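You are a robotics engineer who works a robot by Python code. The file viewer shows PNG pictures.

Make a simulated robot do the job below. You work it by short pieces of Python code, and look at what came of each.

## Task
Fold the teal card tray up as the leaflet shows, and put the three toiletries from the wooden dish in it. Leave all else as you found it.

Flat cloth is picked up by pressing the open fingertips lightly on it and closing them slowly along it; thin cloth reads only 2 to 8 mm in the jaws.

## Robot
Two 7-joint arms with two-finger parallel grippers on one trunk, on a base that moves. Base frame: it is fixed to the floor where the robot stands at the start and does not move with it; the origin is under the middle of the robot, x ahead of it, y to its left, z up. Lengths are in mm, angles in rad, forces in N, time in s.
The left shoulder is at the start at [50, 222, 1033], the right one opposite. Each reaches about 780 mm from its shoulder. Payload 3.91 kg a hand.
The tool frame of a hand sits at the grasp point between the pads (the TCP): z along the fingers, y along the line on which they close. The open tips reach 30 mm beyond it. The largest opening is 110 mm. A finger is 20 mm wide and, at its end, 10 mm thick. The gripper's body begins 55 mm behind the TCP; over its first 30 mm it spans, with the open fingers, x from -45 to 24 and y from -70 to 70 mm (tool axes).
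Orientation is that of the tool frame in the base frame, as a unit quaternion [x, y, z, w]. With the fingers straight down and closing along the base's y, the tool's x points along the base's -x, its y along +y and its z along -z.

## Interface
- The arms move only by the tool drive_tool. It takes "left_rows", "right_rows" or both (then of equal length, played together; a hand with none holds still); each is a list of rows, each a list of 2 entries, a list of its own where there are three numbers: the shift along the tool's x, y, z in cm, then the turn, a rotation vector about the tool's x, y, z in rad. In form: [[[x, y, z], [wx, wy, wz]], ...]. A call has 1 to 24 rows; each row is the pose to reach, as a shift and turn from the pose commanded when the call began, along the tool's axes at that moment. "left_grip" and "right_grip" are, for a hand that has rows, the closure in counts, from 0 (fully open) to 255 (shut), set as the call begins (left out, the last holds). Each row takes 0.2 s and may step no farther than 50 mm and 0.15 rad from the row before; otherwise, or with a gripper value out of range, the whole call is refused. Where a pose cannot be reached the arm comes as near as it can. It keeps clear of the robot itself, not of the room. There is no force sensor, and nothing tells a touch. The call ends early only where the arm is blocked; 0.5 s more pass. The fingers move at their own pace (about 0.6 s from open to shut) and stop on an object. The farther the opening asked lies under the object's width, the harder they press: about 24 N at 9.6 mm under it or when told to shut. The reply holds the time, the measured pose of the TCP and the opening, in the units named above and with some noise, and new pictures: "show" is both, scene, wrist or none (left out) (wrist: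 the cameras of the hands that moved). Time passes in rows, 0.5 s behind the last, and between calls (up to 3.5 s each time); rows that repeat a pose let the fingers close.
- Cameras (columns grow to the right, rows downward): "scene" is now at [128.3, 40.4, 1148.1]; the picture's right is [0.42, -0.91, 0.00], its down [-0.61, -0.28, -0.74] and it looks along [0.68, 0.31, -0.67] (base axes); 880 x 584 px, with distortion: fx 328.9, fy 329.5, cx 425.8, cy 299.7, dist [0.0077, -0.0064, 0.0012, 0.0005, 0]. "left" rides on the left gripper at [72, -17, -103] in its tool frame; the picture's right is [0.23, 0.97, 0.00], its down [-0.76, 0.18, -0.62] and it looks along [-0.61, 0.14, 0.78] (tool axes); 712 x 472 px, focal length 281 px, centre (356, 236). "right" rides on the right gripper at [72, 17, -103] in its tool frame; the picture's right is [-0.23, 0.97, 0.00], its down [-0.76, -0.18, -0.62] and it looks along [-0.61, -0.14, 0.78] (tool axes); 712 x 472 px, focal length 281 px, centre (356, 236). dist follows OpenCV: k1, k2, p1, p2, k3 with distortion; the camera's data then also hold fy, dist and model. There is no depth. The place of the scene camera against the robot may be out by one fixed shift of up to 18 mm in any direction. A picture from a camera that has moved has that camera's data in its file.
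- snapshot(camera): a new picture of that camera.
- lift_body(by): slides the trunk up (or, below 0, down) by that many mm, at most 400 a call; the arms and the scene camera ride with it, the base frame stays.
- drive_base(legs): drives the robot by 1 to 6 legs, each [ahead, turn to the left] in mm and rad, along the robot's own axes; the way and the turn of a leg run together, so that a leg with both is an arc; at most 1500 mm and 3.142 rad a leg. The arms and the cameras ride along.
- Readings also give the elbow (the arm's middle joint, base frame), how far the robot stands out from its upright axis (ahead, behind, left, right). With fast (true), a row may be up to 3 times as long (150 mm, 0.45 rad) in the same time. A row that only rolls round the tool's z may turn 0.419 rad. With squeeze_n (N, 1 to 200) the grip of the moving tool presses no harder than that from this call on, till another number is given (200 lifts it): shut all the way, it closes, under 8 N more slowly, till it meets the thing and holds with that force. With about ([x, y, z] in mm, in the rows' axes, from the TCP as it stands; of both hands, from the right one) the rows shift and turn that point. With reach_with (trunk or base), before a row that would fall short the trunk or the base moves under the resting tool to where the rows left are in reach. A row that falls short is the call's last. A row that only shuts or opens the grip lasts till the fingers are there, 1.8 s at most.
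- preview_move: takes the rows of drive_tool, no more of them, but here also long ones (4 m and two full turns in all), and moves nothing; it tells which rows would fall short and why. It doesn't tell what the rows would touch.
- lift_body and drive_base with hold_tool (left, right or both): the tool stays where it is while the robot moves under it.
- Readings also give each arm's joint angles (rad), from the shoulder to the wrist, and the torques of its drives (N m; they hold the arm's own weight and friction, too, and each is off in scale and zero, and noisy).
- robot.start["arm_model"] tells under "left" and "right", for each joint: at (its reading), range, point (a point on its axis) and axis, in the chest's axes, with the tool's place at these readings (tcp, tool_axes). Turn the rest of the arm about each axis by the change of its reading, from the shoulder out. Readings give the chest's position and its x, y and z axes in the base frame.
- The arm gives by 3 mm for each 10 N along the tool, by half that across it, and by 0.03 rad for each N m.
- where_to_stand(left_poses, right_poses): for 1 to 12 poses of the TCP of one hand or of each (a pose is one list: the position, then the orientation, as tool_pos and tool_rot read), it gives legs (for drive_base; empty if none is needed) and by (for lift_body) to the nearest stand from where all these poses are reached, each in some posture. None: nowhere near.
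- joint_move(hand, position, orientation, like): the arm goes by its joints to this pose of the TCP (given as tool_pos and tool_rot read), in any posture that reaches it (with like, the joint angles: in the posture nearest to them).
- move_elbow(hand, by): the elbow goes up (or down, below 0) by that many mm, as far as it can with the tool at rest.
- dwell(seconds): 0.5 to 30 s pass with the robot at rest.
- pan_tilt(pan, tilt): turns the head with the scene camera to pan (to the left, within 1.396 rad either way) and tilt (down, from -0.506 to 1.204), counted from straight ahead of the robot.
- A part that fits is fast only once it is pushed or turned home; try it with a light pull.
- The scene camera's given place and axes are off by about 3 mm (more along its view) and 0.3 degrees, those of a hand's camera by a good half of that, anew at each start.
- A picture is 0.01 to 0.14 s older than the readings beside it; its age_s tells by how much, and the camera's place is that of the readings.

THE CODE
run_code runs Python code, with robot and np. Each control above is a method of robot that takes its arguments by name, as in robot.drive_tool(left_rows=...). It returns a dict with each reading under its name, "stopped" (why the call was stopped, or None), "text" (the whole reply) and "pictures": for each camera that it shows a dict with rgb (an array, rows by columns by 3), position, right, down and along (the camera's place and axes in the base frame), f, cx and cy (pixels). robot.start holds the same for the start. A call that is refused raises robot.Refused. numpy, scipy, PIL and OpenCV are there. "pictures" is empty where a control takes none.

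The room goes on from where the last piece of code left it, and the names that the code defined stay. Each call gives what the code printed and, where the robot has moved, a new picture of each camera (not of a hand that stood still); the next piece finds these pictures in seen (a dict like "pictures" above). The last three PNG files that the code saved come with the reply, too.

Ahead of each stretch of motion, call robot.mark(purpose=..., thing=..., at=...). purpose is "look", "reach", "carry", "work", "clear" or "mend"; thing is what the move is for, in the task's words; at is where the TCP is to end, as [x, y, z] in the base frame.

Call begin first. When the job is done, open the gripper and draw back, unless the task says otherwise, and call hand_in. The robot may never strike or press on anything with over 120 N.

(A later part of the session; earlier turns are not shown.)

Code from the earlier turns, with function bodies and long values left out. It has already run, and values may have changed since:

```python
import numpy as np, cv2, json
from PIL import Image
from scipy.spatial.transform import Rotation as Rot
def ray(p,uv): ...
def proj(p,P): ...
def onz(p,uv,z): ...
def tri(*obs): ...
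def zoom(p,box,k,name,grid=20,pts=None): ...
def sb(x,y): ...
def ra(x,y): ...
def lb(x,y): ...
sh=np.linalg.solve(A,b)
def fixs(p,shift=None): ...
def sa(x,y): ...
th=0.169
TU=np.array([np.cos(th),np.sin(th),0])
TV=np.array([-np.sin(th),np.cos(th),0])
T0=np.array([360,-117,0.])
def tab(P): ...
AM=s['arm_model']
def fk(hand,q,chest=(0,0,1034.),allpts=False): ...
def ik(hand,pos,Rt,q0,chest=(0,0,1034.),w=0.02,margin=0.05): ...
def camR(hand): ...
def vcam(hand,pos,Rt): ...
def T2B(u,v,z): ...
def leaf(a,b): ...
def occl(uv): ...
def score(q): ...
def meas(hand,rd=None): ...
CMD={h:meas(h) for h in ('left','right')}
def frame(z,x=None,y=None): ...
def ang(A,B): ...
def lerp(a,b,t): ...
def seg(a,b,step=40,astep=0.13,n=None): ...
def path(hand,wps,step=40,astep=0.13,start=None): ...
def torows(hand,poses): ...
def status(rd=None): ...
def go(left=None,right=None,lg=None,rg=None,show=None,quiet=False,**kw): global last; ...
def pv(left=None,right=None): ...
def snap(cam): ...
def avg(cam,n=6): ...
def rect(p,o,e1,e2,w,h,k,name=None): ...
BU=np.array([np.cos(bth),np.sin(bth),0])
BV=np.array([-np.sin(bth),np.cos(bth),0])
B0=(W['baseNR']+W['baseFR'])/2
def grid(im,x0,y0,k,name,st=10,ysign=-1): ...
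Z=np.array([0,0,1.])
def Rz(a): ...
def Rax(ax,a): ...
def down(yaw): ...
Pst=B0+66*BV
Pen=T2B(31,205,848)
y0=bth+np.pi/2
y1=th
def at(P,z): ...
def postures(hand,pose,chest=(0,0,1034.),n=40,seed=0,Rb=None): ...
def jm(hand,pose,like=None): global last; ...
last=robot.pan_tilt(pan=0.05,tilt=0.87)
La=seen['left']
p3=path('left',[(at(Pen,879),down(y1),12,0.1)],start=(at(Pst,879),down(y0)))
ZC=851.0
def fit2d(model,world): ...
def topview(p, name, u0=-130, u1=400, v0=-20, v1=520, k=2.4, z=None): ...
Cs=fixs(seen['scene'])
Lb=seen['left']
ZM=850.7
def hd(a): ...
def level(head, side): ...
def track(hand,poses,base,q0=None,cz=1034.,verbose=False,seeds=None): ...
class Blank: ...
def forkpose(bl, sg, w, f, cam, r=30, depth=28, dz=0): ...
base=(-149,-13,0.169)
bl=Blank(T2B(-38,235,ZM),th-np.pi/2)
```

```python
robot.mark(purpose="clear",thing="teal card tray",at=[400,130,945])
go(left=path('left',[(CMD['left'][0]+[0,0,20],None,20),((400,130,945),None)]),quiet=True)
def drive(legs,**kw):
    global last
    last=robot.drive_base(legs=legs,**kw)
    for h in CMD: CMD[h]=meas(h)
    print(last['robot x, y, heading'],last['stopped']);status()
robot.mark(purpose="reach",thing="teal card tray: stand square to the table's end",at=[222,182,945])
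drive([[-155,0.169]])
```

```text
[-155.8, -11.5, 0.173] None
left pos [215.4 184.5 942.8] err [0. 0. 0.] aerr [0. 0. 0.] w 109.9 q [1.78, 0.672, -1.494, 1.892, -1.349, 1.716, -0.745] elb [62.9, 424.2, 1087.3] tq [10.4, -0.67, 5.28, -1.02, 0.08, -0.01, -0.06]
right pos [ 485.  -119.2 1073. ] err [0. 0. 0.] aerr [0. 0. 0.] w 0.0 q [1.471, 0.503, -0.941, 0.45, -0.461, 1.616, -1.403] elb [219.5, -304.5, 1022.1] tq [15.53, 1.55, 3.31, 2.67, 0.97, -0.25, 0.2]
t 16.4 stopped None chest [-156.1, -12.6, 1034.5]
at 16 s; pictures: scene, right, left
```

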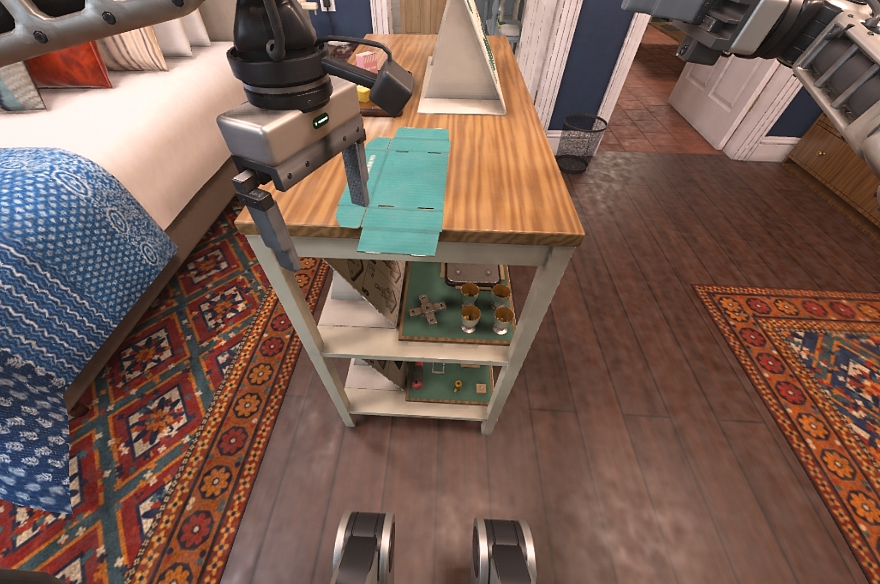

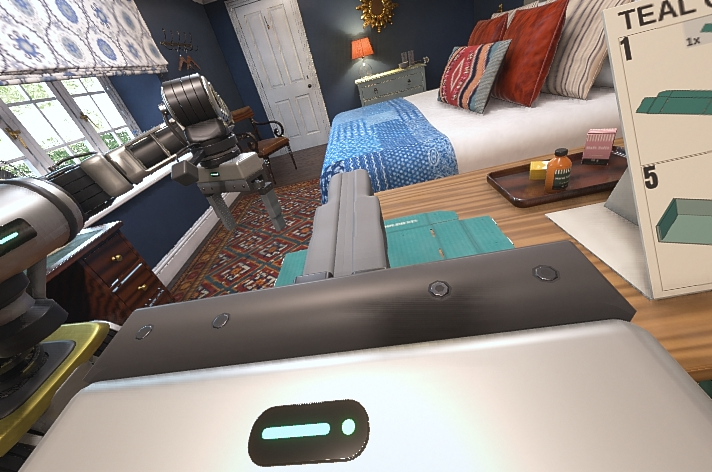

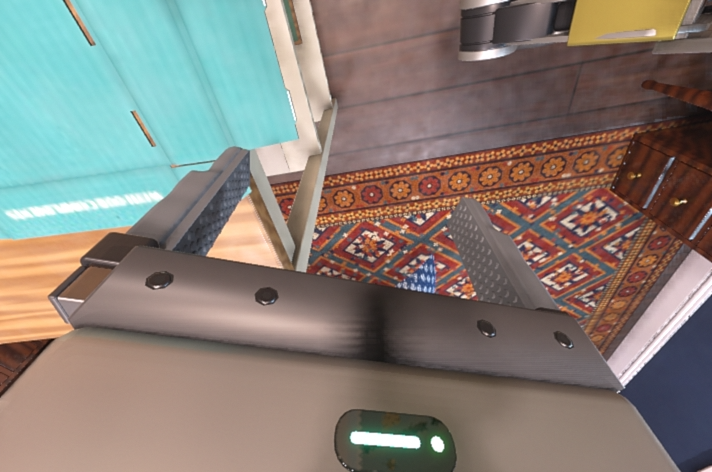

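```python
def basepose():
    x,y,h=last['robot x, y, heading'];return (x,y,h)
sh0=sh.copy()
def scene(n=4):
    return fixs(avg('scene',n),Rz(basepose()[2])@sh0)
Cs=scene();Lc=avg('left',3);Rc=avg('right',3)
topview(Cs,'a.png',u0=-100,u1=340,v0=-20,v1=520);topview(Lc,'b.png',u0=-100,u1=200,v0=140,v1=420,k=4)
base=basepose()
h0=np.radians(35)
tipS=T2B(-33,226,851.5)
gS=(tipS-30*hd(h0),level(h0,-1));pre=(gS[0]-45*hd(h0),gS[1])
pa=path('left',[((pre[0]+[0,0,35])-15*hd(h0),pre[1]),(pre[0],None),(gS[0],None,15)])
tipE=T2B(-16,215+165,852);hE=h0-np.radians(87.7)
pb=[(tipS+(tipE-tipS)*t-30*hd(h0+(hE-h0)*t),level(h0+(hE-h0)*t,-1)) for t in np.linspace(0,1,17)[1:]]
print(len(pa));pv(left=pa);pv(left=pa[::2]+pb[::2]+pb[-1:])
z=track('left',pa+pb,base,last['left_joint angles']);print(z[0]);print(z[1][::3])
```

```text
18
left hand would fall short: row 13, 14, 15, 16, 17, 18 (row 13: joint 2, 6 at its end (1 is at the shoulder); short by 8.0 mm and 0.087 rad; another posture of the arm reaches the last pose; with reach_with the robot looks for a place from which the rows are in reach)
left hand would fall short: row 7, 8, 9, 13, 14, 15, 16, 17, 18 (row 7: joint 2, 6 at its end (1 is at the shoulder); short by 8.0 mm and 0.087 rad; another posture of the arm reaches the last pose; with reach_with the robot looks for a place from which the rows are in reach)
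-6.004186037691598
[[ 1.795  0.659 -1.506  1.976 -1.445  1.673 -0.604]
 [ 1.822  0.538 -1.586  2.167 -1.778  1.666 -0.145]
 [ 1.819  0.287 -1.725  2.219 -2.078  1.853  0.309]
 [ 1.951 -0.089 -1.999  2.095 -2.087  1.957  0.788]
 [ 2.031 -0.351 -2.171  1.916 -1.98   1.957  1.078]
 [ 1.882 -0.351 -2.301  1.796 -2.107  1.957  1.126]
 [ 1.876 -0.351 -2.409  1.816 -2.191  1.957  1.165]
 [ 1.9   -0.238 -2.516  2.071 -2.498  1.957  1.239]
 [ 1.897 -0.006 -2.516  2.248 -2.812  1.94   1.098]
 [ 2.039  0.091 -2.516  2.365 -2.812  1.751  1.036]
 [-0.048  0.928 -0.361  2.155 -2.812  0.065 -1.08 ]
 [ 0.485  1.27  -0.948  1.904 -2.812 -0.443 -0.794]]
at 16 s; pictures: scene, a.png, b.png
```

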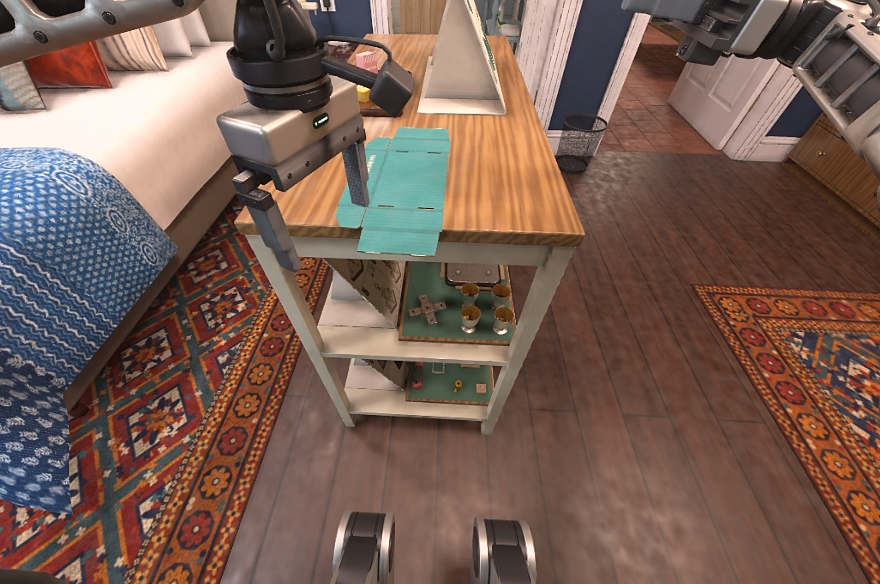

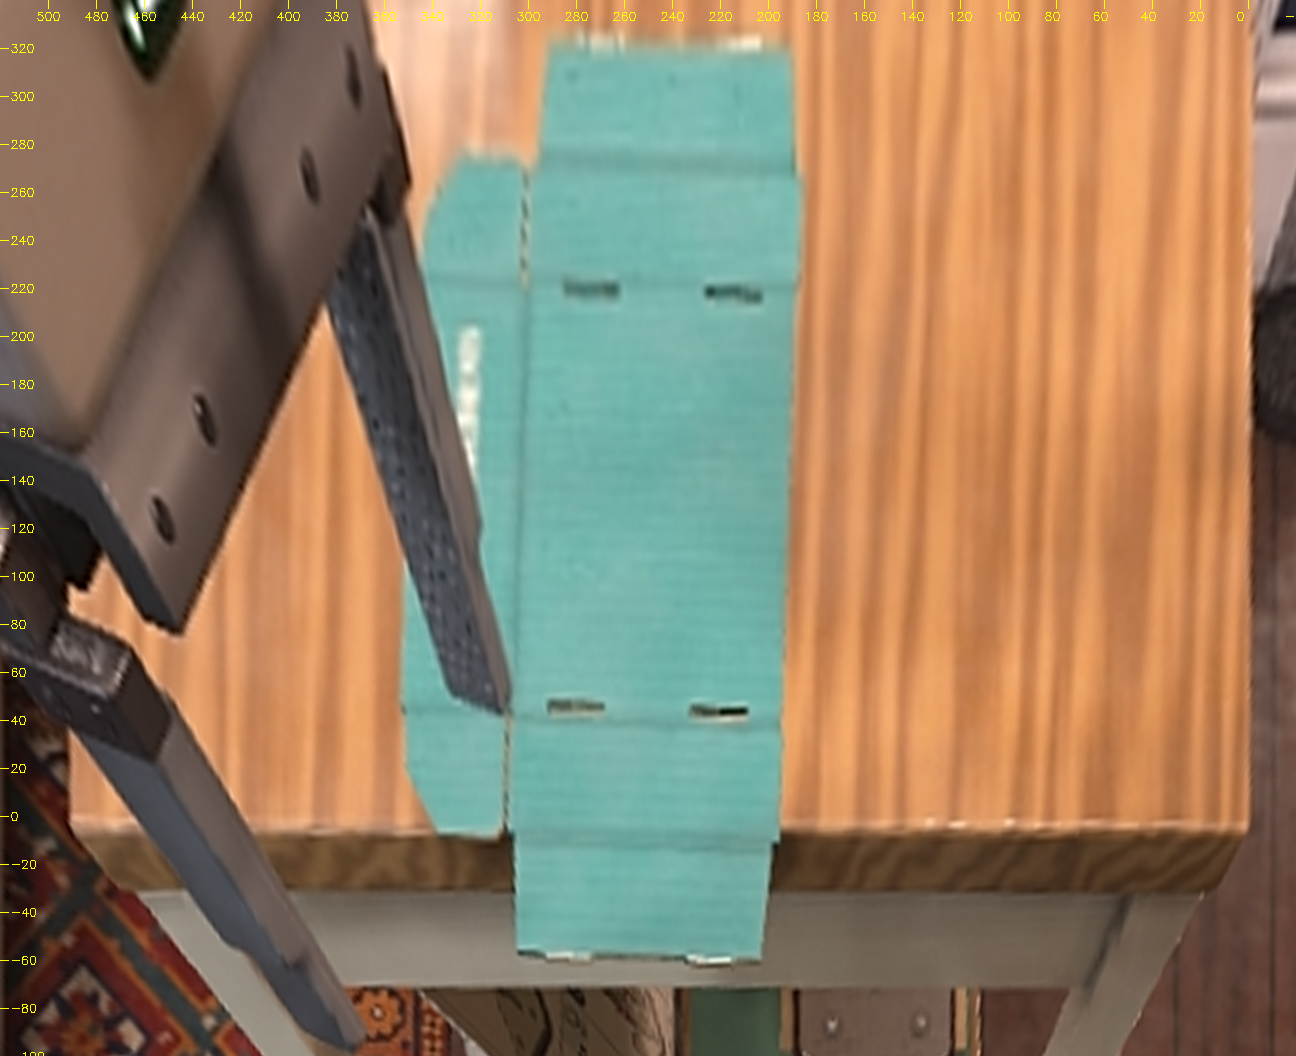

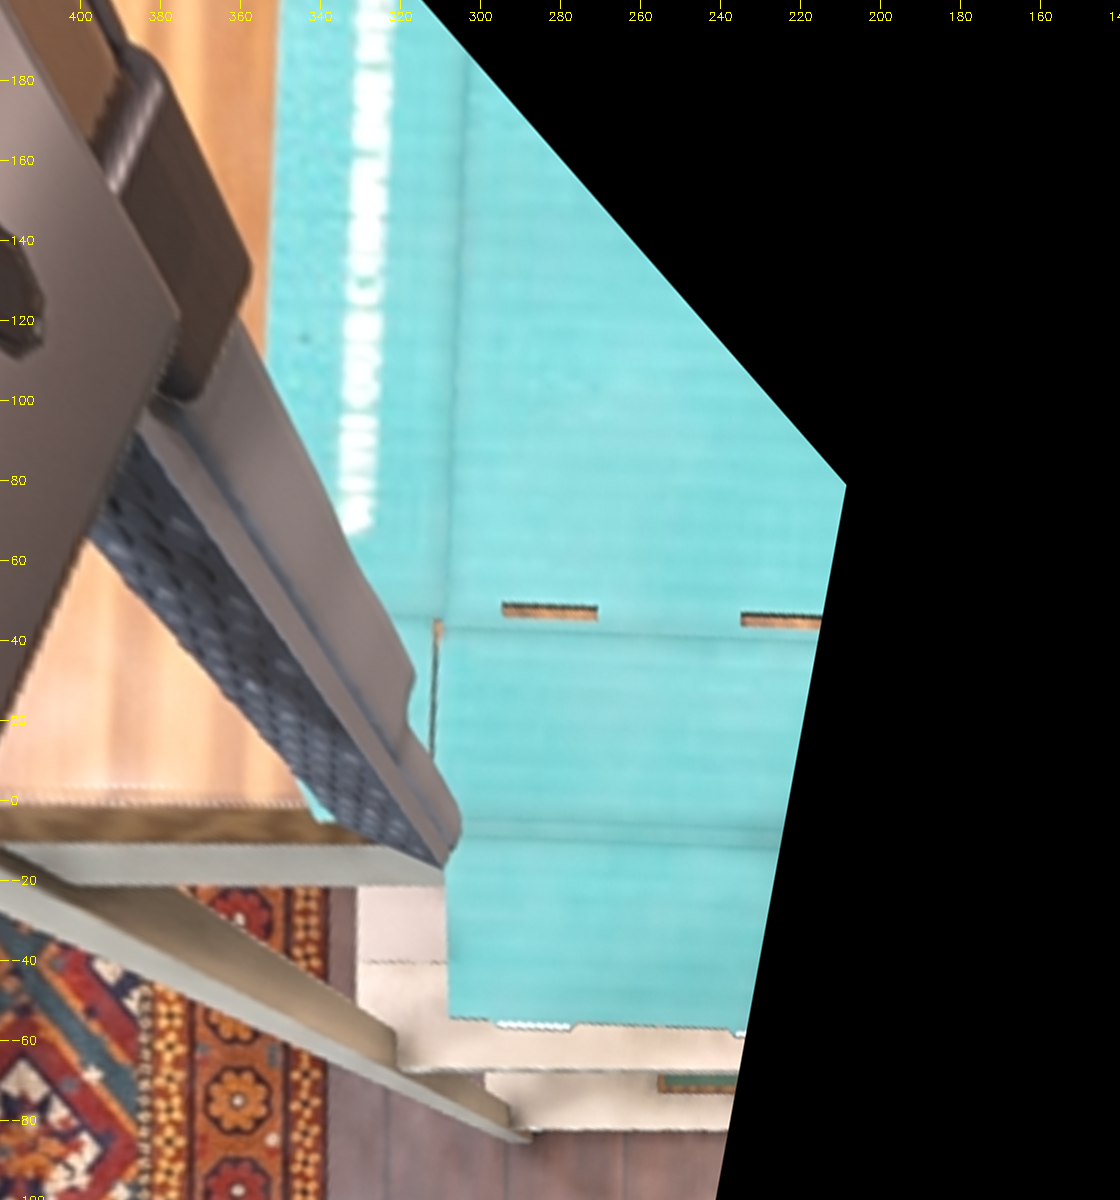

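```python
def wfk(hand,q,base=None,cz=None):
    bx,by,bh=base or basepose();cz=cz or last['chest position'][2]
    p,Rr,PP=fk(hand,q,(0,0,cz),allpts=True);Rb=Rz(bh);o=np.array([bx,by,0])
    return Rb@p+o,Rb@Rr,PP@Rb.T+o
def handpts(hand,w=110):
    P=[(x,sy*y,z) for x in(-10,10) for sy in(-1,1) for y,z in((w/2,30),(w/2+10,30),(w/2+15,0),(w/2+15,-55))]
    P+=[(x,y,z) for x in(-45,24) for y in(-70,0,70) for z in(-55,-105)]
    cy=-17 if hand=='left' else 17
    P+=[(72+x,cy+y,-110+z) for x in(-20,28) for y in(-25,25) for z in(-25,22)]
    P+=[(x,y,-190) for x in(-45,45) for y in(-45,45)]
    return np.array(P,float)
def boxd(Pt,lo,hi):
    d=np.maximum(np.maximum(np.array(lo)-Pt,Pt-np.array(hi)),0);return np.linalg.norm(d,axis=1).min()
def tabs(P): return np.stack([(P-T0)@TU,(P-T0)@TV,P[:,2]],1)
def jclear(hand,q0,q1,boxes,w=110,verbose=False):
    m=np.full(len(boxes),1e9);L_=0;pp=None;zmin=1e9
    for t in np.linspace(0,1,25):
        p,Rr,PP=wfk(hand,np.array(q0)+(np.array(q1)-q0)*t);Pt=tabs(handpts(hand,w)@Rr.T+p)
        m=np.minimum(m,[boxd(Pt,*b) for b in boxes]);zmin=min(zmin,p[2])
        if pp is not None: L_+=np.linalg.norm(p-pp)
        pp=p
        if verbose and round(t*24)%3==0: print(tab(p).round(),Rr[:,2].round(2),tab(PP[3]).round())
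    return m.round(),round(L_),round(zmin)
TABLE=((0,0,0),(1105,495,850))
FLAP=((-60,190,848),(320,355,853))
h0=np.radians(30);q0=np.array(last['left_joint angles'])
for side in (1,-1):
    g=(tipS-30*hd(h0),level(h0,side));pre=(g[0]-70*hd(h0)+[0,0,10],g[1])
    for seed in ([.24,-.16,-1,1.7,-1.45,-1.59,-.41],[.24,-.16,-1,1.7,-1.45,-1.59,2.7],[.2,-.2,-1,1.7,1.64,1.53,-.41],[.2,-.2,-1,1.7,1.64,1.53,2.7]):
        z=track('left',[pre],base,seed)
        if z[0]>0: print(side,round(z[0],2),z[1][0],jclear('left',q0,z[1][0],[TABLE,FLAP]))
```

```text
1 0.17 [ 0.162 -0.229 -1.147  1.751 -1.568 -1.69  -0.457] (array([41., 17.]), 643, 862)
1 0.18 [ 0.174 -0.224 -1.155  1.751 -1.558 -1.703 -0.457] (array([41., 17.]), 641, 862)
1 0.15 [ 0.117 -0.25  -1.115  1.75   1.533  1.64   2.686] (array([68., 23.]), 663, 862)
-1 0.17 [ 0.162 -0.229 -1.146  1.751 -1.568 -1.69   2.685] (array([36., 14.]), 643, 862)
-1 0.15 [ 0.116 -0.25  -1.115  1.75   1.532  1.64  -0.456] (array([68., 19.]), 663, 862)
-1 0.08 [-0.016 -0.32  -1.026  1.75   1.412  1.491 -0.441] (array([68., 20.]), 684, 862)
at 16 s; pictures: none, as the robot has not moved
```

```python
print(jclear('left',q0,[0.162,-0.229,-1.147,1.751,-1.568,-1.69,-0.457],[TABLE,FLAP],verbose=True))
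print(jclear('left',q0,[0.116,-0.25,-1.115,1.75,1.532,1.64,-0.456],[TABLE,FLAP],verbose=True))
for hh in (-20,0,10):
  for side in (1,-1):
    pre=(T2B(-120,215,880),level(np.radians(hh),side))
    for seed in ([.4,.2,-1,1.9,-1.45,-1.2,-.41],[.4,.2,-1,1.9,-1.45,-1.2,2.7],[.4,.2,-1,1.9,1.64,1.2,-.41],[1.2,.4,-1.5,1.9,-2.6,1.5,0.8]):
        z=track('left',[pre],base,seed)
        if z[0]>0: print(hh,side,round(z[0],2),z[1][0],jclear('left',q0,z[1][0],[TABLE,FLAP]))
```

```text
[-91. 322. 942.] [-0.  0. -1.] [-203.  584. 1087.]
[-95. 206. 900.] [ 0.03 -0.41 -0.91] [-179.  555. 1039.]
[-115.  102.  895.] [ 0.04 -0.77 -0.64] [-170.  525.  984.]
[-130.   29.  923.] [ 0.1  -0.97 -0.23] [-175.  493.  927.]
[-128.   -4.  964.] [ 0.26 -0.94  0.21] [-196.  461.  872.]
[-106.    7.  992.] [ 0.52 -0.68  0.52] [-230.  427.  824.]
[-81.  53. 984.] [ 0.78 -0.25  0.58] [-276.  394.  787.]
[-78. 116. 935.] [0.9  0.23 0.38] [-330.  361.  763.]
[-120.  176.  862.] [ 0.77  0.64 -0.  ] [-387.  328.  754.]
(array([41., 17.]), 643, 862)
[-91. 322. 942.] [-0.  0. -1.] [-203.  584. 1087.]
[-183.  265.  909.] [-0.48 -0.18 -0.86] [-179.  555. 1037.]
[-265.  228.  927.] [-0.85 -0.25 -0.46] [-170.  524.  981.]
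[-308.  210.  978.] [-0.98 -0.17  0.07] [-176.  491.  922.]
[-302.  208. 1032.] [-0.82  0.02  0.57] [-199.  458.  867.]
[-253.  213. 1058.] [-0.41  0.27  0.87] [-236.  424.  818.]
[-185.  216. 1036.] [0.1  0.51 0.85] [-285.  389.  782.]
[-132.  205.  964.] [0.54 0.65 0.53] [-341.  355.  760.]
[-120.  176.  862.] [0.77 0.64 0.  ] [-400.  322.  753.]
(array([68., 19.]), 663, 862)
-20 1 0.11 [ 0.286  0.513 -1.15   2.403 -0.819 -1.084 -0.477] (array([59., 20.]), 484, 880)
-20 1 0.11 [ 0.055  0.392 -0.945  2.403 -0.793 -0.905 -0.681] (array([59., 19.]), 532, 880)
-20 1 0.11 [-0.409 -0.105 -0.574  2.403 -0.305 -0.506 -1.606] (array([65., 14.]), 739, 880)
-20 -1 0.11 [ 0.279  0.51  -1.144  2.403 -0.818 -1.079  2.658] (array([55., 10.]), 485, 880)
-20 -1 0.11 [ 0.222  0.486 -1.093  2.403  2.325  1.038 -0.528] (array([64.,  5.]), 754, 880)
0 1 0.24 [ 0.148  0.206 -1.136  2.271 -1.146 -1.318 -0.581] (array([55., 14.]), 582, 880)
0 1 0.24 [ 0.258  0.25  -1.219  2.271 -1.106 -1.426 -0.528] (array([55., 14.]), 564, 880)
0 1 0.18 [-0.432 -0.226 -0.761  2.271 -1.297 -0.615 -0.882] (array([56., 16.]), 756, 870)
0 -1 0.24 [ 0.144  0.204 -1.132  2.271 -1.148 -1.313  2.559] (array([50.,  8.]), 582, 880)
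0 -1 0.24 [ 0.142  0.203 -1.131  2.271  1.993  1.312 -0.583] (array([68., 13.]), 731, 880)
10 1 0.34 [ 0.115  0.071 -1.129  2.171 -1.307 -1.415 -0.588] (array([52., 11.]), 619, 880)
10 1 0.34 [ 0.299  0.144 -1.26   2.171 -1.21  -1.608 -0.525] (array([52., 11.]), 592, 880)
10 1 0.05 [-0.472 -0.351 -0.791  2.171 -1.649 -0.681 -0.665] (array([53., 14.]), 788, 863)
10 -1 0.34 [ 0.112  0.07  -1.127  2.171 -1.308 -1.412  2.553] (array([47.,  8.]), 619, 880)
10 -1 0.34 [ 0.107  0.067 -1.123  2.171  1.83   1.407 -0.59 ] (array([68., 15.]), 714, 880)
at 16 s; pictures: none, as the robot has not moved
```

```python
h0=np.radians(33);hE=h0-np.radians(87.7)
gS=(tipS-30*hd(h0),level(h0,1));pre=(gS[0]-55*hd(h0)+[0,0,8],gS[1])
tipE=T2B(-17,215+165,852)
pb=[(tipS+(tipE-tipS)*t-30*hd(h0+(hE-h0)*t),level(h0+(hE-h0)*t,1)) for t in np.linspace(0,1,17)[1:]]
print([round(boxd(tabs(handpts('left',2)@Rr.T+p),*TABLE)) for p,Rr in pb])
z=track('left',[pre,gS]+pb,base,[0.25,-0.2,-1.2,1.751,-1.5,-1.75,-0.457]);print(z[0],z[1][::3])
print(jclear('left',q0,z[1][0],[TABLE,FLAP]))
if z[0]>0.05:
    robot.mark(purpose="reach",thing="teal card tray, overhanging flap",at=gS[0].tolist())
    jm('left',pre,z[1][0])
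```

```text
[27, 27, 27, 27, 27, 27, 25, 23, 21, 19, 17, 16, 14, 12, 10, 9]
0.17803209703138112 [[ 0.263 -0.223 -1.152  1.688 -1.5   -1.778 -0.431]
 [ 0.276  0.036 -1.051  1.904 -1.272 -1.536 -0.427]
 [ 0.245  0.354 -1.009  2.16  -1.024 -1.286 -0.403]
 [ 0.243  0.717 -0.926  2.285 -0.794 -0.952 -0.253]
 [ 0.201  1.019 -0.776  2.247 -0.79  -0.481  0.051]
 [-0.039  0.955 -0.297  2.061 -0.828  0.206  0.137]]
(array([23., 13.]), 646, 860)
Traceback (most recent call last):
  File "code25", line 11, in <module>
    jm('left',pre,z[1][0])
    ~~^^^^^^^^^^^^^^^^^^^^
  File "code17", line 6, in jm
    last=robot.joint_move(**a);CMD[hand]=(np.array(pose[0],float),pose[1]);status()
Refused: it found no way there; nothing moved
at 16 s; pictures: scene
```

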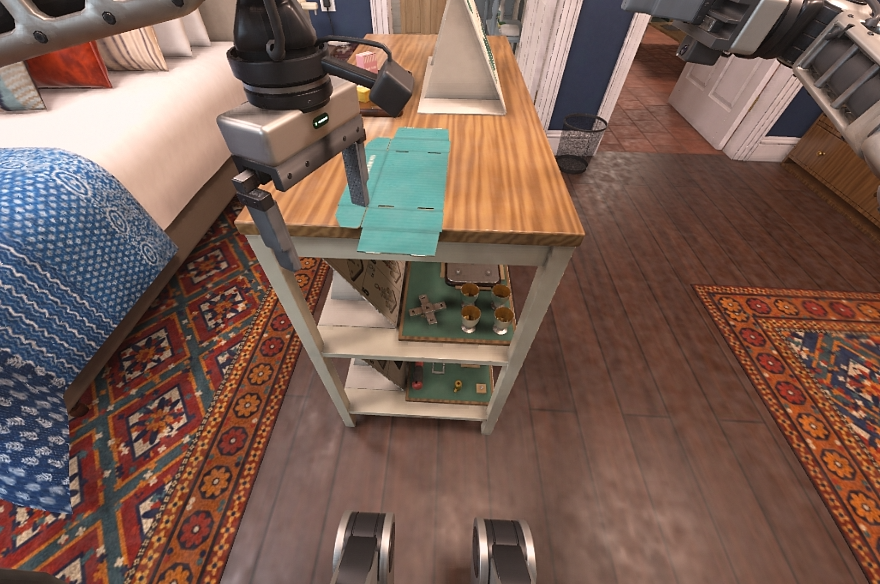

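```python
def swing(h0d,side,vE=440,uE=-22):
    h0=np.radians(h0d);hE=h0-np.radians(87.7)
    tipS=T2B(-30,216,851.5);tipE=T2B(uE,vE,852)
    gS=(tipS-30*hd(h0),level(h0,side));pre=(gS[0]-55*hd(h0)+[0,0,8],gS[1])
    pb=[(tipS+(tipE-tipS)*t-30*hd(h0+(hE-h0)*t),level(h0+(hE-h0)*t,side)) for t in np.linspace(0,1,19)[1:]]
    return pre,gS,pb
for h0d in (0,10):
  for side in (1,-1):
    pre,gS,pb=swing(h0d,side)
    print(h0d,side,[round(boxd(tabs(handpts('left',2)@Rr.T+p),*TABLE)) for p,Rr in pb])
    pa=path('left',[(pre[0]+[-15,0,25],pre[1]),(pre[0],None),(gS[0],None,30)])
    pv(left=pa[::2]+pa[-1:]+pb[::2]+pb[-1:])
```

```text
0 1 [29, 27, 26, 25, 24, 22, 21, 20, 19, 18, 17, 16, 15, 14, 14, 13, 13, 12]
left hand would fall short: row 11, 12, 13, 15, 16, 17 (row 11: the arm would meet the robot's body; short by 11.0 mm and 0.227 rad; another posture of the arm reaches the last pose; with reach_with the robot looks for a place from which the rows are in reach)
0 -1 [29, 27, 26, 25, 24, 22, 21, 20, 19, 18, 17, 16, 15, 14, 5, 13, 13, 12]
left hand would fall short: row 7, 10, 11, 12, 13, 14, 15, 16, 17, 18, 19 (row 7: joint 2, 6 at its end (1 is at the shoulder); short by 4.0 mm and 0.052 rad; another posture of the arm reaches the last pose; with reach_with the robot looks for a place from which the rows are in reach)
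10 1 [29, 29, 28, 27, 25, 24, 23, 22, 20, 19, 18, 17, 16, 15, 14, 14, 13, 12]
left hand would fall short: row 10, 11, 12, 13, 15, 16, 17 (row 10: the arm would meet the robot's body; short by 10.0 mm and 0.192 rad; another posture of the arm reaches the last pose; with reach_with the robot looks for a place from which the rows are in reach)
10 -1 [29, 29, 28, 27, 25, 24, 23, 22, 20, 19, 18, 17, 16, 15, 14, 14, 13, 12]
left hand would fall short: row 7, 8, 11, 12, 13, 14, 15, 16, 17, 18, 19 (row 7: joint 2, 6 at its end (1 is at the shoulder); short by 8.0 mm and 0.087 rad; another posture of the arm reaches the last pose; with reach_with the robot looks for a place from which the rows are in reach)
at 16 s; pictures: scene
```

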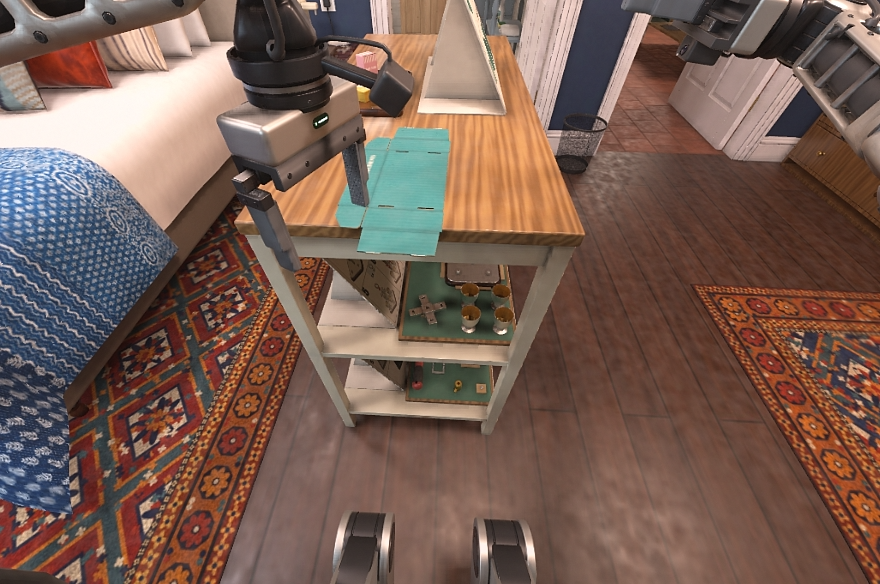

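```python
def jdev(hand,q0,q1):
    P=np.array([wfk(hand,np.array(q0)+(np.array(q1)-q0)*t)[0] for t in np.linspace(0,1,25)])
    d=P[-1]-P[0];t=np.clip((P-P[0])@d/(d@d),0,1)
    return round(np.linalg.norm(P-P[0]-np.outer(t,d),axis=1).max())
for h0d in (0,8):
  for side in (1,-1):
    pre,gS,pb=swing(h0d,side)
    for s1 in (0.1,0.4,0.7,1.0):
        z=track('left',[pre,gS]+pb,base,[s1,0.2,-1.05-s1*.7,2.2,-1.2,-1.25-s1*.7,-0.55 if side>0 else 2.6])
        q1=z[1][0];print(h0d,side,round(z[0],2),q1,tab(wfk('left',q1)[2][3]).round(),jclear('left',q0,q1,[TABLE,FLAP]),jdev('left',q0,q1))
```

```text
0 1 0.25 [ 0.117  0.227 -1.117  2.219 -1.174 -1.265 -0.509] [-399.  463.  743.] (array([53., 10.]), 564, 860) 197
0 1 0.05 [ 0.334  0.308 -1.295  2.219 -1.087 -1.475 -0.408] [-342.  485.  763.] (array([53.,  7.]), 534, 860) 187
0 1 0.05 [ 0.556  0.346 -1.481  2.219 -0.985 -1.664 -0.297] [-289.  496.  792.] (array([50.,  7.]), 517, 860) 183
0 1 0.05 [ 0.757  0.347 -1.651  2.219 -0.875 -1.82  -0.179] [-246.  497.  825.] (array([47.,  9.]), 510, 860) 183
0 -1 0.05 [ 0.118  0.228 -1.118  2.219 -1.173 -1.267  2.633] [-399.  463.  744.] (array([48.,  6.]), 564, 860) 197
0 -1 0.05 [ 0.336  0.308 -1.296  2.219 -1.086 -1.476  2.734] [-342.  485.  763.] (array([48.,  3.]), 534, 860) 187
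0 -1 0.05 [ 0.545  0.345 -1.472  2.219 -0.99  -1.655  2.839] [-292.  496.  790.] (array([48.,  0.]), 517, 860) 183
0 -1 0.05 [ 0.739  0.348 -1.636  2.219 -0.885 -1.807  2.951] [-250.  497.  822.] (array([46.,  0.]), 510, 860) 183
8 1 0.23 [ 0.118  0.09  -1.136  2.107 -1.298 -1.376 -0.51 ] [-398.  422.  739.] (array([50., 14.]), 592, 860) 203
8 1 0.05 [ 0.325  0.166 -1.295  2.107 -1.183 -1.589 -0.437] [-342.  444.  755.] (array([50., 13.]), 564, 860) 195
8 1 0.05 [ 0.531  0.206 -1.459  2.107 -1.058 -1.781 -0.344] [-290.  455.  781.] (array([44., 12.]), 548, 860) 192
8 1 0.05 [ 0.715  0.212 -1.606  2.107 -0.928 -1.937 -0.238] [-249.  457.  811.] (array([40., 14.]), 543, 860) 193
8 -1 0.05 [ 0.119  0.09  -1.137  2.107 -1.297 -1.377  2.632] [-398.  422.  740.] (array([46.,  5.]), 591, 860) 203
8 -1 0.05 [ 0.326  0.166 -1.296  2.107 -1.183 -1.59   2.705] [-342.  444.  755.] (array([46.,  2.]), 564, 860) 195
8 -1 0.05 [ 0.532  0.206 -1.46   2.107 -1.057 -1.782  2.799] [-290.  455.  781.] (array([45.,  2.]), 548, 860) 192
8 -1 0.05 [ 0.717  0.212 -1.607  2.107 -0.927 -1.938  2.904] [-249.  457.  811.] (array([40.,  0.]), 543, 860) 193
at 16 s; pictures: none, as the robot has not moved
```

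```python
pre,gS,pb=swing(0,1)
pre2=(T2B(-135,216,895),pre[1])
z=track('left',[pre2,pre,gS]+pb,base,[0.25,0.25,-1.25,2.3,-1.15,-1.4,-0.5]);q1=z[1][0]
print(round(z[0],2),q1,jclear('left',q0,q1,[TABLE,FLAP]),jdev('left',q0,q1))
robot.mark(purpose="reach",thing="teal card tray, overhanging flap",at=gS[0].tolist())
jm('left',pre2,q1)
pa=path('left',[(pre[0],None,20),(gS[0],None,20)])
pv(left=pa+pb)
```

```text
0.18 [ 0.243  0.228 -1.238  2.33  -1.129 -1.461 -0.595] (array([56., 19.]), 582, 889) 191
Traceback (most recent call last):
  File "code28", line 7, in <module>
    jm('left',pre2,q1)
    ~~^^^^^^^^^^^^^^^^
  File "code17", line 6, in jm
    last=robot.joint_move(**a);CMD[hand]=(np.array(pose[0],float),pose[1]);status()
Refused: it found no way there; nothing moved
at 16 s; pictures: scene
```

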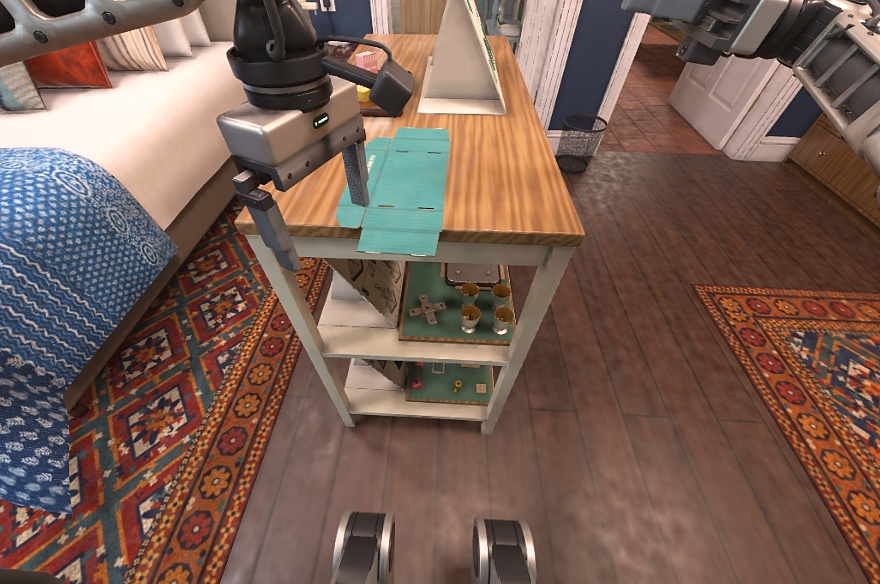

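```python
for side in (1,-1):
    pre,gS,pb=swing(0,side)
    for P in (T2B(-135,216,895),gS[0]):
        w=robot.where_to_stand(left_poses=[[*map(float,P),*Rot.from_matrix(pre[1]).as_quat().tolist()]]);print(side,w['text'])
for side in (1,-1):
  for hh in (-30,-15,0):
    pa=path('left',[(T2B(-135,230,890),level(np.radians(hh),side))])
    print(side,hh,len(pa),end=' ');pv(left=pa)
```

```text
1 legs: []
by: 0.0
1 legs: []
by: 0.0
-1 legs: []
by: -100.0
-1 legs: []
by: 0.0
1 -30 24 every row is in reach
1 -15 24 left hand would fall short: row 22, 23, 24 (row 22: the arm would meet the robot's body; short by 2.0 mm and 0.052 rad; another posture of the arm reaches the last pose; with reach_with the robot looks for a place from which the rows are in reach)
1 0 22 left hand would fall short: row 20, 21, 22 (row 20: the arm would meet the robot's body; short by 5.0 mm and 0.105 rad; another posture of the arm reaches the last pose; with reach_with the robot looks for a place from which the rows are in reach)
-1 -30 13 left hand would fall short: row 8, 9, 10, 11, 12, 13 (row 8: joint 4 at its end (1 is at the shoulder); short by 11.0 mm and 0.157 rad; another posture of the arm reaches the last pose; with reach_with the robot looks for a place from which the rows are in reach)
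-1 -15 13 left hand would fall short: row 8, 9, 10, 11, 12, 13 (row 8: joint 4 at its end (1 is at the shoulder); short by 10.0 mm and 0.157 rad; another posture of the arm reaches the last pose; with reach_with the robot looks for a place from which the rows are in reach)
-1 0 13 left hand would fall short: row 8, 9, 10, 11, 12, 13 (row 8: joint 4 at its end (1 is at the shoulder); short by 4.0 mm and 0.07 rad; another posture of the arm reaches the last pose; with reach_with the robot looks for a place from which the rows are in reach)
at 16 s; pictures: scene
```

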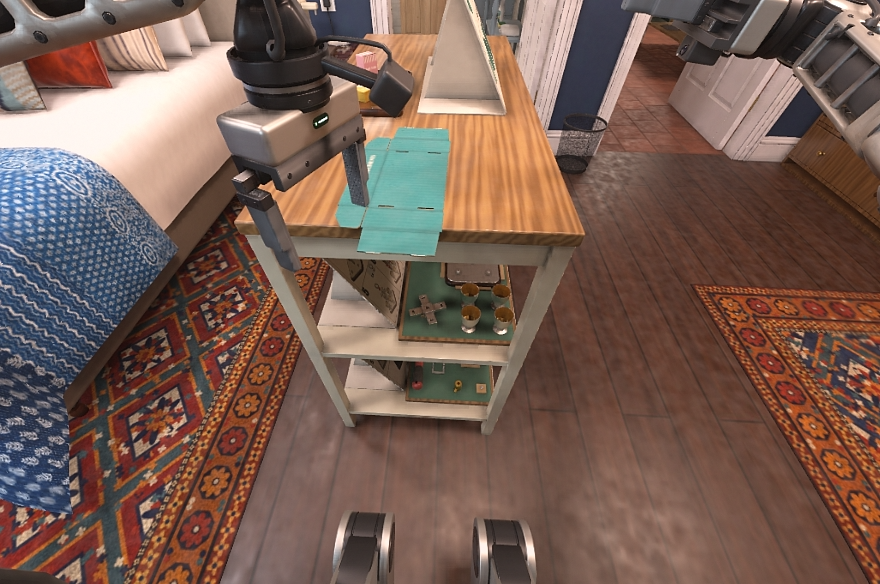

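```python
def shiftp(ps,d): return [(p+d,Rr) for p,Rr in ps]
def pvs(hand,ps,n=24):
    idx=np.unique(np.linspace(0,len(ps)-1,min(n,len(ps))).round().astype(int))
    t=robot.preview_move(**{hand+'_rows':torows(hand,[ps[i] for i in idx])})['text']
    return t.replace('(1 is at the shoulder)','').split('; another')[0].split('; with reach')[0]
for back in (0,50,90):
  for side in (1,-1):
    pre,gS,pb=swing(0,side)
    d=TU*back
    pa=path('left',[(T2B(-100,225,905)+d,pre[1]),(T2B(-102,216,853)+d,None),(gS[0]+d,None)],astep=.25,step=60)
    print(back,side,len(pa),pvs('left',pa+shiftp(pb[1::2],d)))
```

```text
0 1 14 left hand would fall short: row 15, 16, 17 (row 15: joint 3, 5 at its end ; short by 21.0 mm and 0.14 rad
0 -1 9 left hand would fall short: row 10, 11, 12, 13, 14, 15, 16, 17, 18 (row 10: joint 3, 5 at its end ; short by 21.0 mm and 0.122 rad
50 1 14 left hand would fall short: row 15, 16, 17 (row 15: joint 3, 5 at its end ; short by 27.0 mm and 0.175 rad
50 -1 9 left hand would fall short: row 10, 11, 12, 13, 14, 15, 16, 17, 18 (row 10: joint 3, 5 at its end ; short by 27.0 mm and 0.157 rad
90 1 14 left hand would fall short: row 15, 16, 17 (row 15: joint 3, 5 at its end ; short by 31.0 mm and 0.192 rad; the last pose is in reach with the trunk moved by -50.0 mm
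90 -1 9 left hand would fall short: row 10, 11, 12, 13, 14, 15, 16, 17, 18 (row 10: joint 3, 5 at its end ; short by 31.0 mm and 0.175 rad; the last pose is in reach with the trunk moved by -50.0 mm
at 16 s; pictures: scene
```

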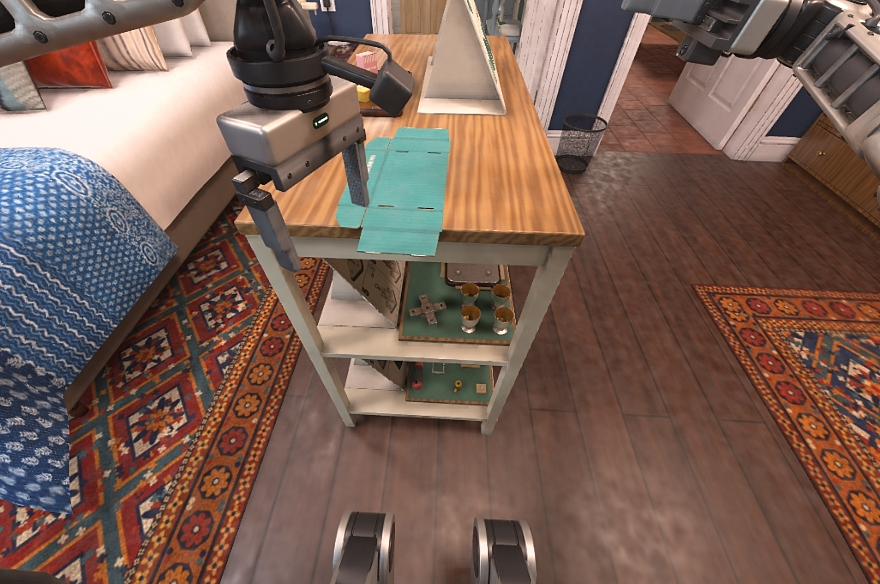

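```python
pre,gS,pb=swing(0,1)
cands=[]
for hh in (-45,-30):
  for v in (225,260):
    for s1 in (0.3,0.6):
        P=(T2B(-112,v,900),level(np.radians(hh),1))
        z=track('left',[P,(T2B(-102,216,853),pre[1]),gS]+pb,base,[s1,0.55,-1.1-s1*.5,2.3,-.6,-.9,-0.5]);q1=z[1][0]
        print(hh,v,round(z[0],2),q1,jclear('left',q0,q1,[TABLE,FLAP]),jdev('left',q0,q1));cands.append((P,q1))
```

```text
-45 225 0.09 [ 0.495  0.873 -1.068  2.425 -0.394 -0.547 -0.372] (array([62., 20.]), 363, 900) 116
-45 225 0.05 [ 0.614  0.908 -1.195  2.425 -0.487 -0.583 -0.229] (array([62., 21.]), 341, 901) 106
-45 260 0.07 [ 0.41   1.013 -0.963  2.445 -0.444 -0.432 -0.261] (array([62., 21.]), 330, 900) 114
-45 260 0.07 [ 0.538  1.052 -1.104  2.445 -0.56  -0.47  -0.104] (array([61., 22.]), 306, 901) 104
-30 225 0.03 [ 0.346  0.663 -1.039  2.463 -0.555 -0.886 -0.5  ] (array([61., 15.]), 452, 900) 150
-30 225 0.03 [ 0.491  0.719 -1.181  2.463 -0.598 -0.956 -0.365] (array([61., 15.]), 427, 900) 141
-30 260 -0.48 [ 0.002  0.599 -0.653  2.463 -0.36  -0.603 -0.8  ] (array([63.,  8.]), 504, 895) 186
-30 260 -0.48 [-0.015  0.58  -0.633  2.463 -0.333 -0.595 -0.841] (array([64.,  8.]), 512, 895) 189
at 16 s; pictures: none, as the robot has not moved
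```

```python
P=(T2B(-105,222,895),level(np.radians(-42),1))
z=track('left',[P,(T2B(-102,216,853),pre[1]),gS]+pb,base,[0.42,0.8,-1.0,2.35,-.4,-.6,-0.45]);q1=z[1][0]
print(round(z[0],2),q1,jclear('left',q0,q1,[TABLE,FLAP]),jdev('left',q0,q1))
robot.mark(purpose="reach",thing="teal card tray, overhanging flap",at=gS[0].tolist())
jm('left',P,q1)
pa=path('left',[(T2B(-102,216,853),pre[1]),(gS[0],None,20)])
print(pvs('left',pa+pb))
```

```text
0.11 [ 0.425  0.801 -1.014  2.405 -0.387 -0.589 -0.453] (array([62., 12.]), 391, 895) 129
left pos [218.4  84.5 894.8] err [-0.8  0.3 -0.2] aerr [-0.005  0.002  0.002] w 109.9 q [0.59, 0.862, -1.19, 2.405, -0.51, -0.642, -0.241] elb [-62.1, 447.5, 865.2] tq [6.28, 2.64, 3.62, 3.21, -0.76, 0.15, -0.13]
right pos [ 484.9 -119.4 1072.9] err [-0.1 -0.2 -0.1] aerr [0. 0. 0.] w 0.0 q [1.471, 0.503, -0.941, 0.45, -0.461, 1.616, -1.403] elb [219.3, -304.1, 1018.7] tq [15.77, 0.93, 3.06, 2.59, 0.98, -0.19, 0.14]
t 20.1 stopped None chest [-156.2, -12.7, 1034.3]
every row is in reach
at 20 s; pictures: scene, left
```

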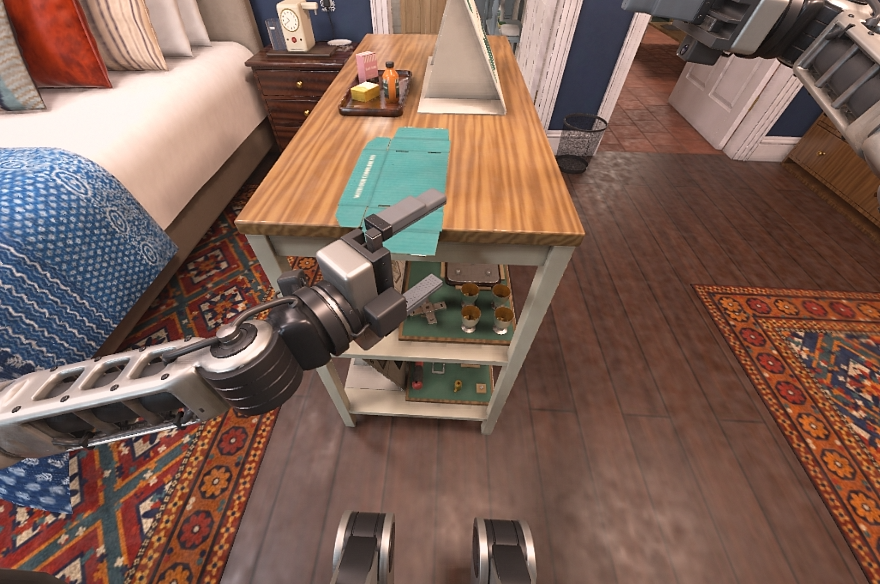

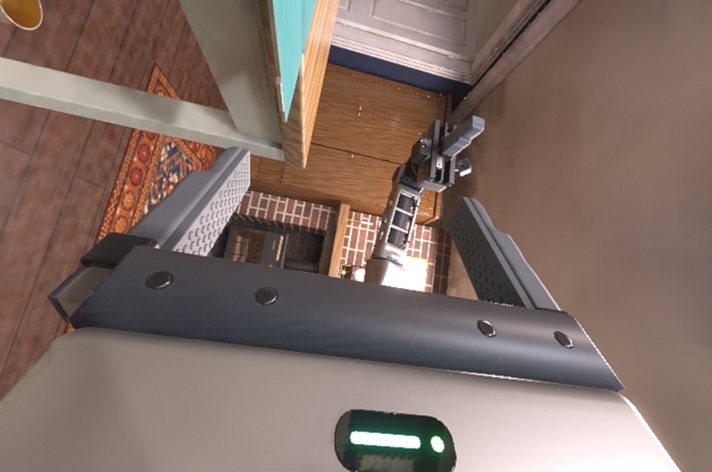

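```python
Ld=avg('left',3);zoom(Ld,(240,0,350,180),6,'a.png',grid=10,pts=[T2B(-57.5,204,851),T2B(-11,199,851),T2B(0,0,850),T2B(-10,196,851)])
def cnt(w): return int(round(255*(1-w/110)))
go(left=pa,lg=cnt(34))
```

```text
left pos [265.7  85.7 851.8] err [ 1.2 -0.1  0.3] aerr [ 0.    -0.    -0.001] w 33.7 q [0.393, 0.295, -1.178, 2.084, -0.979, -1.346, -0.361] elb [-40.8, 301.7, 770.0] tq [6.86, -3.49, 2.54, 3.62, -0.95, 0.4, -0.05]
right pos [ 484.8 -119.4 1072.9] err [-0.2 -0.2 -0.1] aerr [-0.004 -0.     0.   ] w 0.0 q [1.471, 0.503, -0.941, 0.45, -0.461, 1.616, -1.401] elb [219.3, -304.1, 1018.7] tq [15.81, 0.99, 3.42, 2.22, 0.99, -0.18, 0.21]
t 22.3 stopped None chest [-156.3, -12.7, 1034.0]
at 22 s; pictures: scene, left, a.png
```

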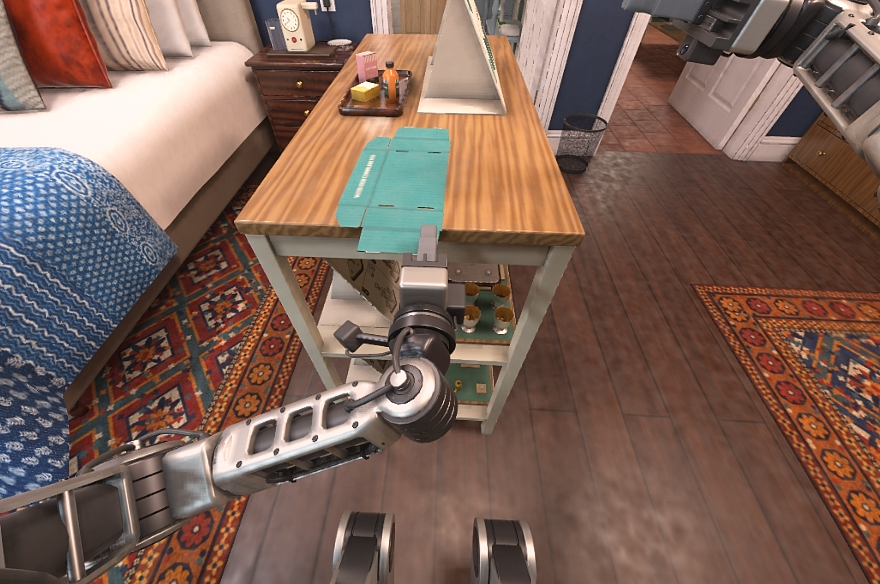

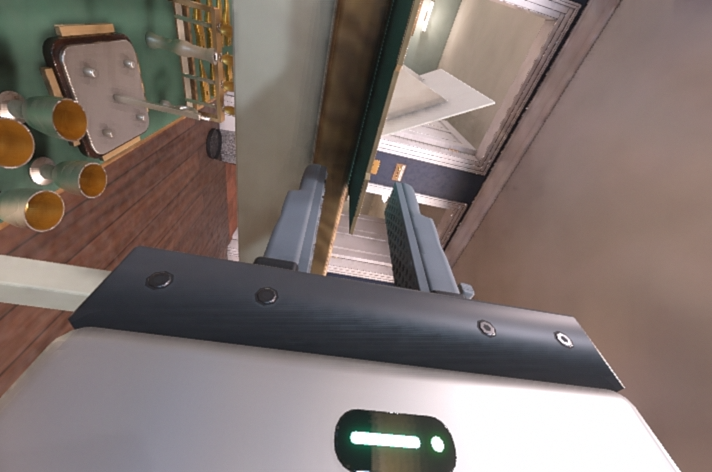

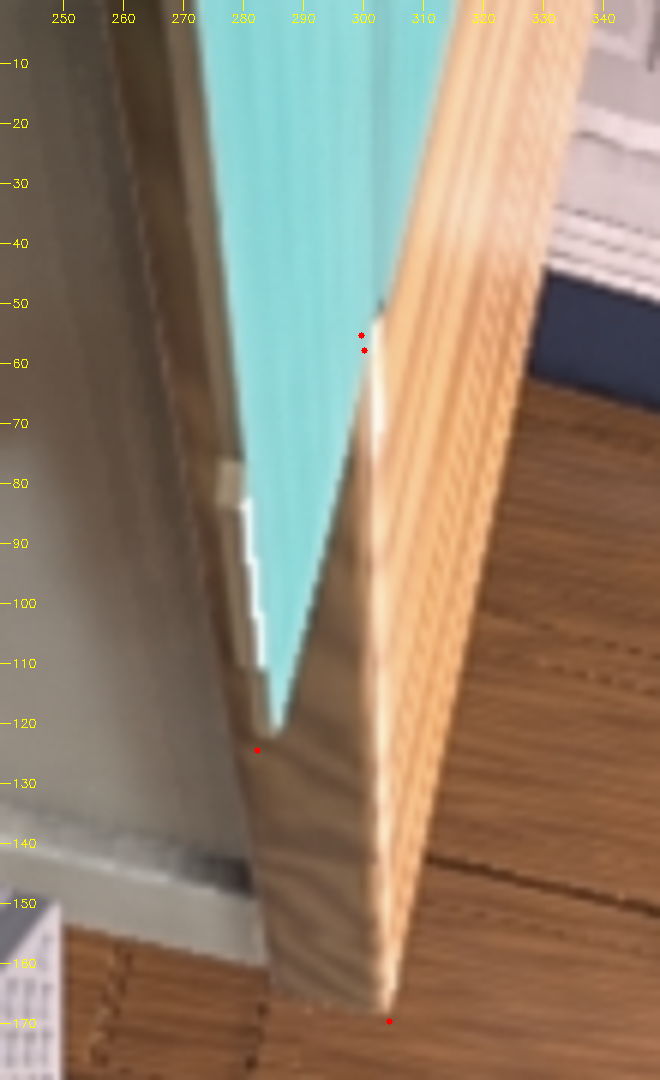

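```python
robot.mark(purpose="work",thing="teal card tray: turn it so its front edge overhangs",at=pb[-1][0].tolist())
go(left=[(CMD['left'][0]+[0,0,.3],CMD['left'][1])],lg=255,quiet=True)
print(last['left_gripper_width'])
go(left=shiftp(pb,np.array([0,0,.6])))
```

```text
1.4
left pos [256.9 341.7 852.1] err [-1.2 -0.7 -0.5] aerr [ 0.    -0.001 -0.001] w 1.5 q [0.527, 0.757, -0.265, 1.145, -0.785, 1.649, 0.038] elb [-54.7, 433.9, 854.0] tq [9.0, 9.71, 3.9, 3.0, 1.17, -0.12, -0.03]
right pos [ 484.8 -119.5 1072.9] err [-0.2 -0.3 -0.1] aerr [-0.001 -0.001  0.003] w 0.0 q [1.471, 0.504, -0.941, 0.45, -0.461, 1.616, -1.403] elb [219.3, -304.1, 1018.7] tq [15.76, 0.49, 3.28, 2.27, 1.01, -0.16, 0.12]
t 27.0 stopped None chest [-156.4, -12.7, 1034.5]
at 27 s; pictures: scene, left
```

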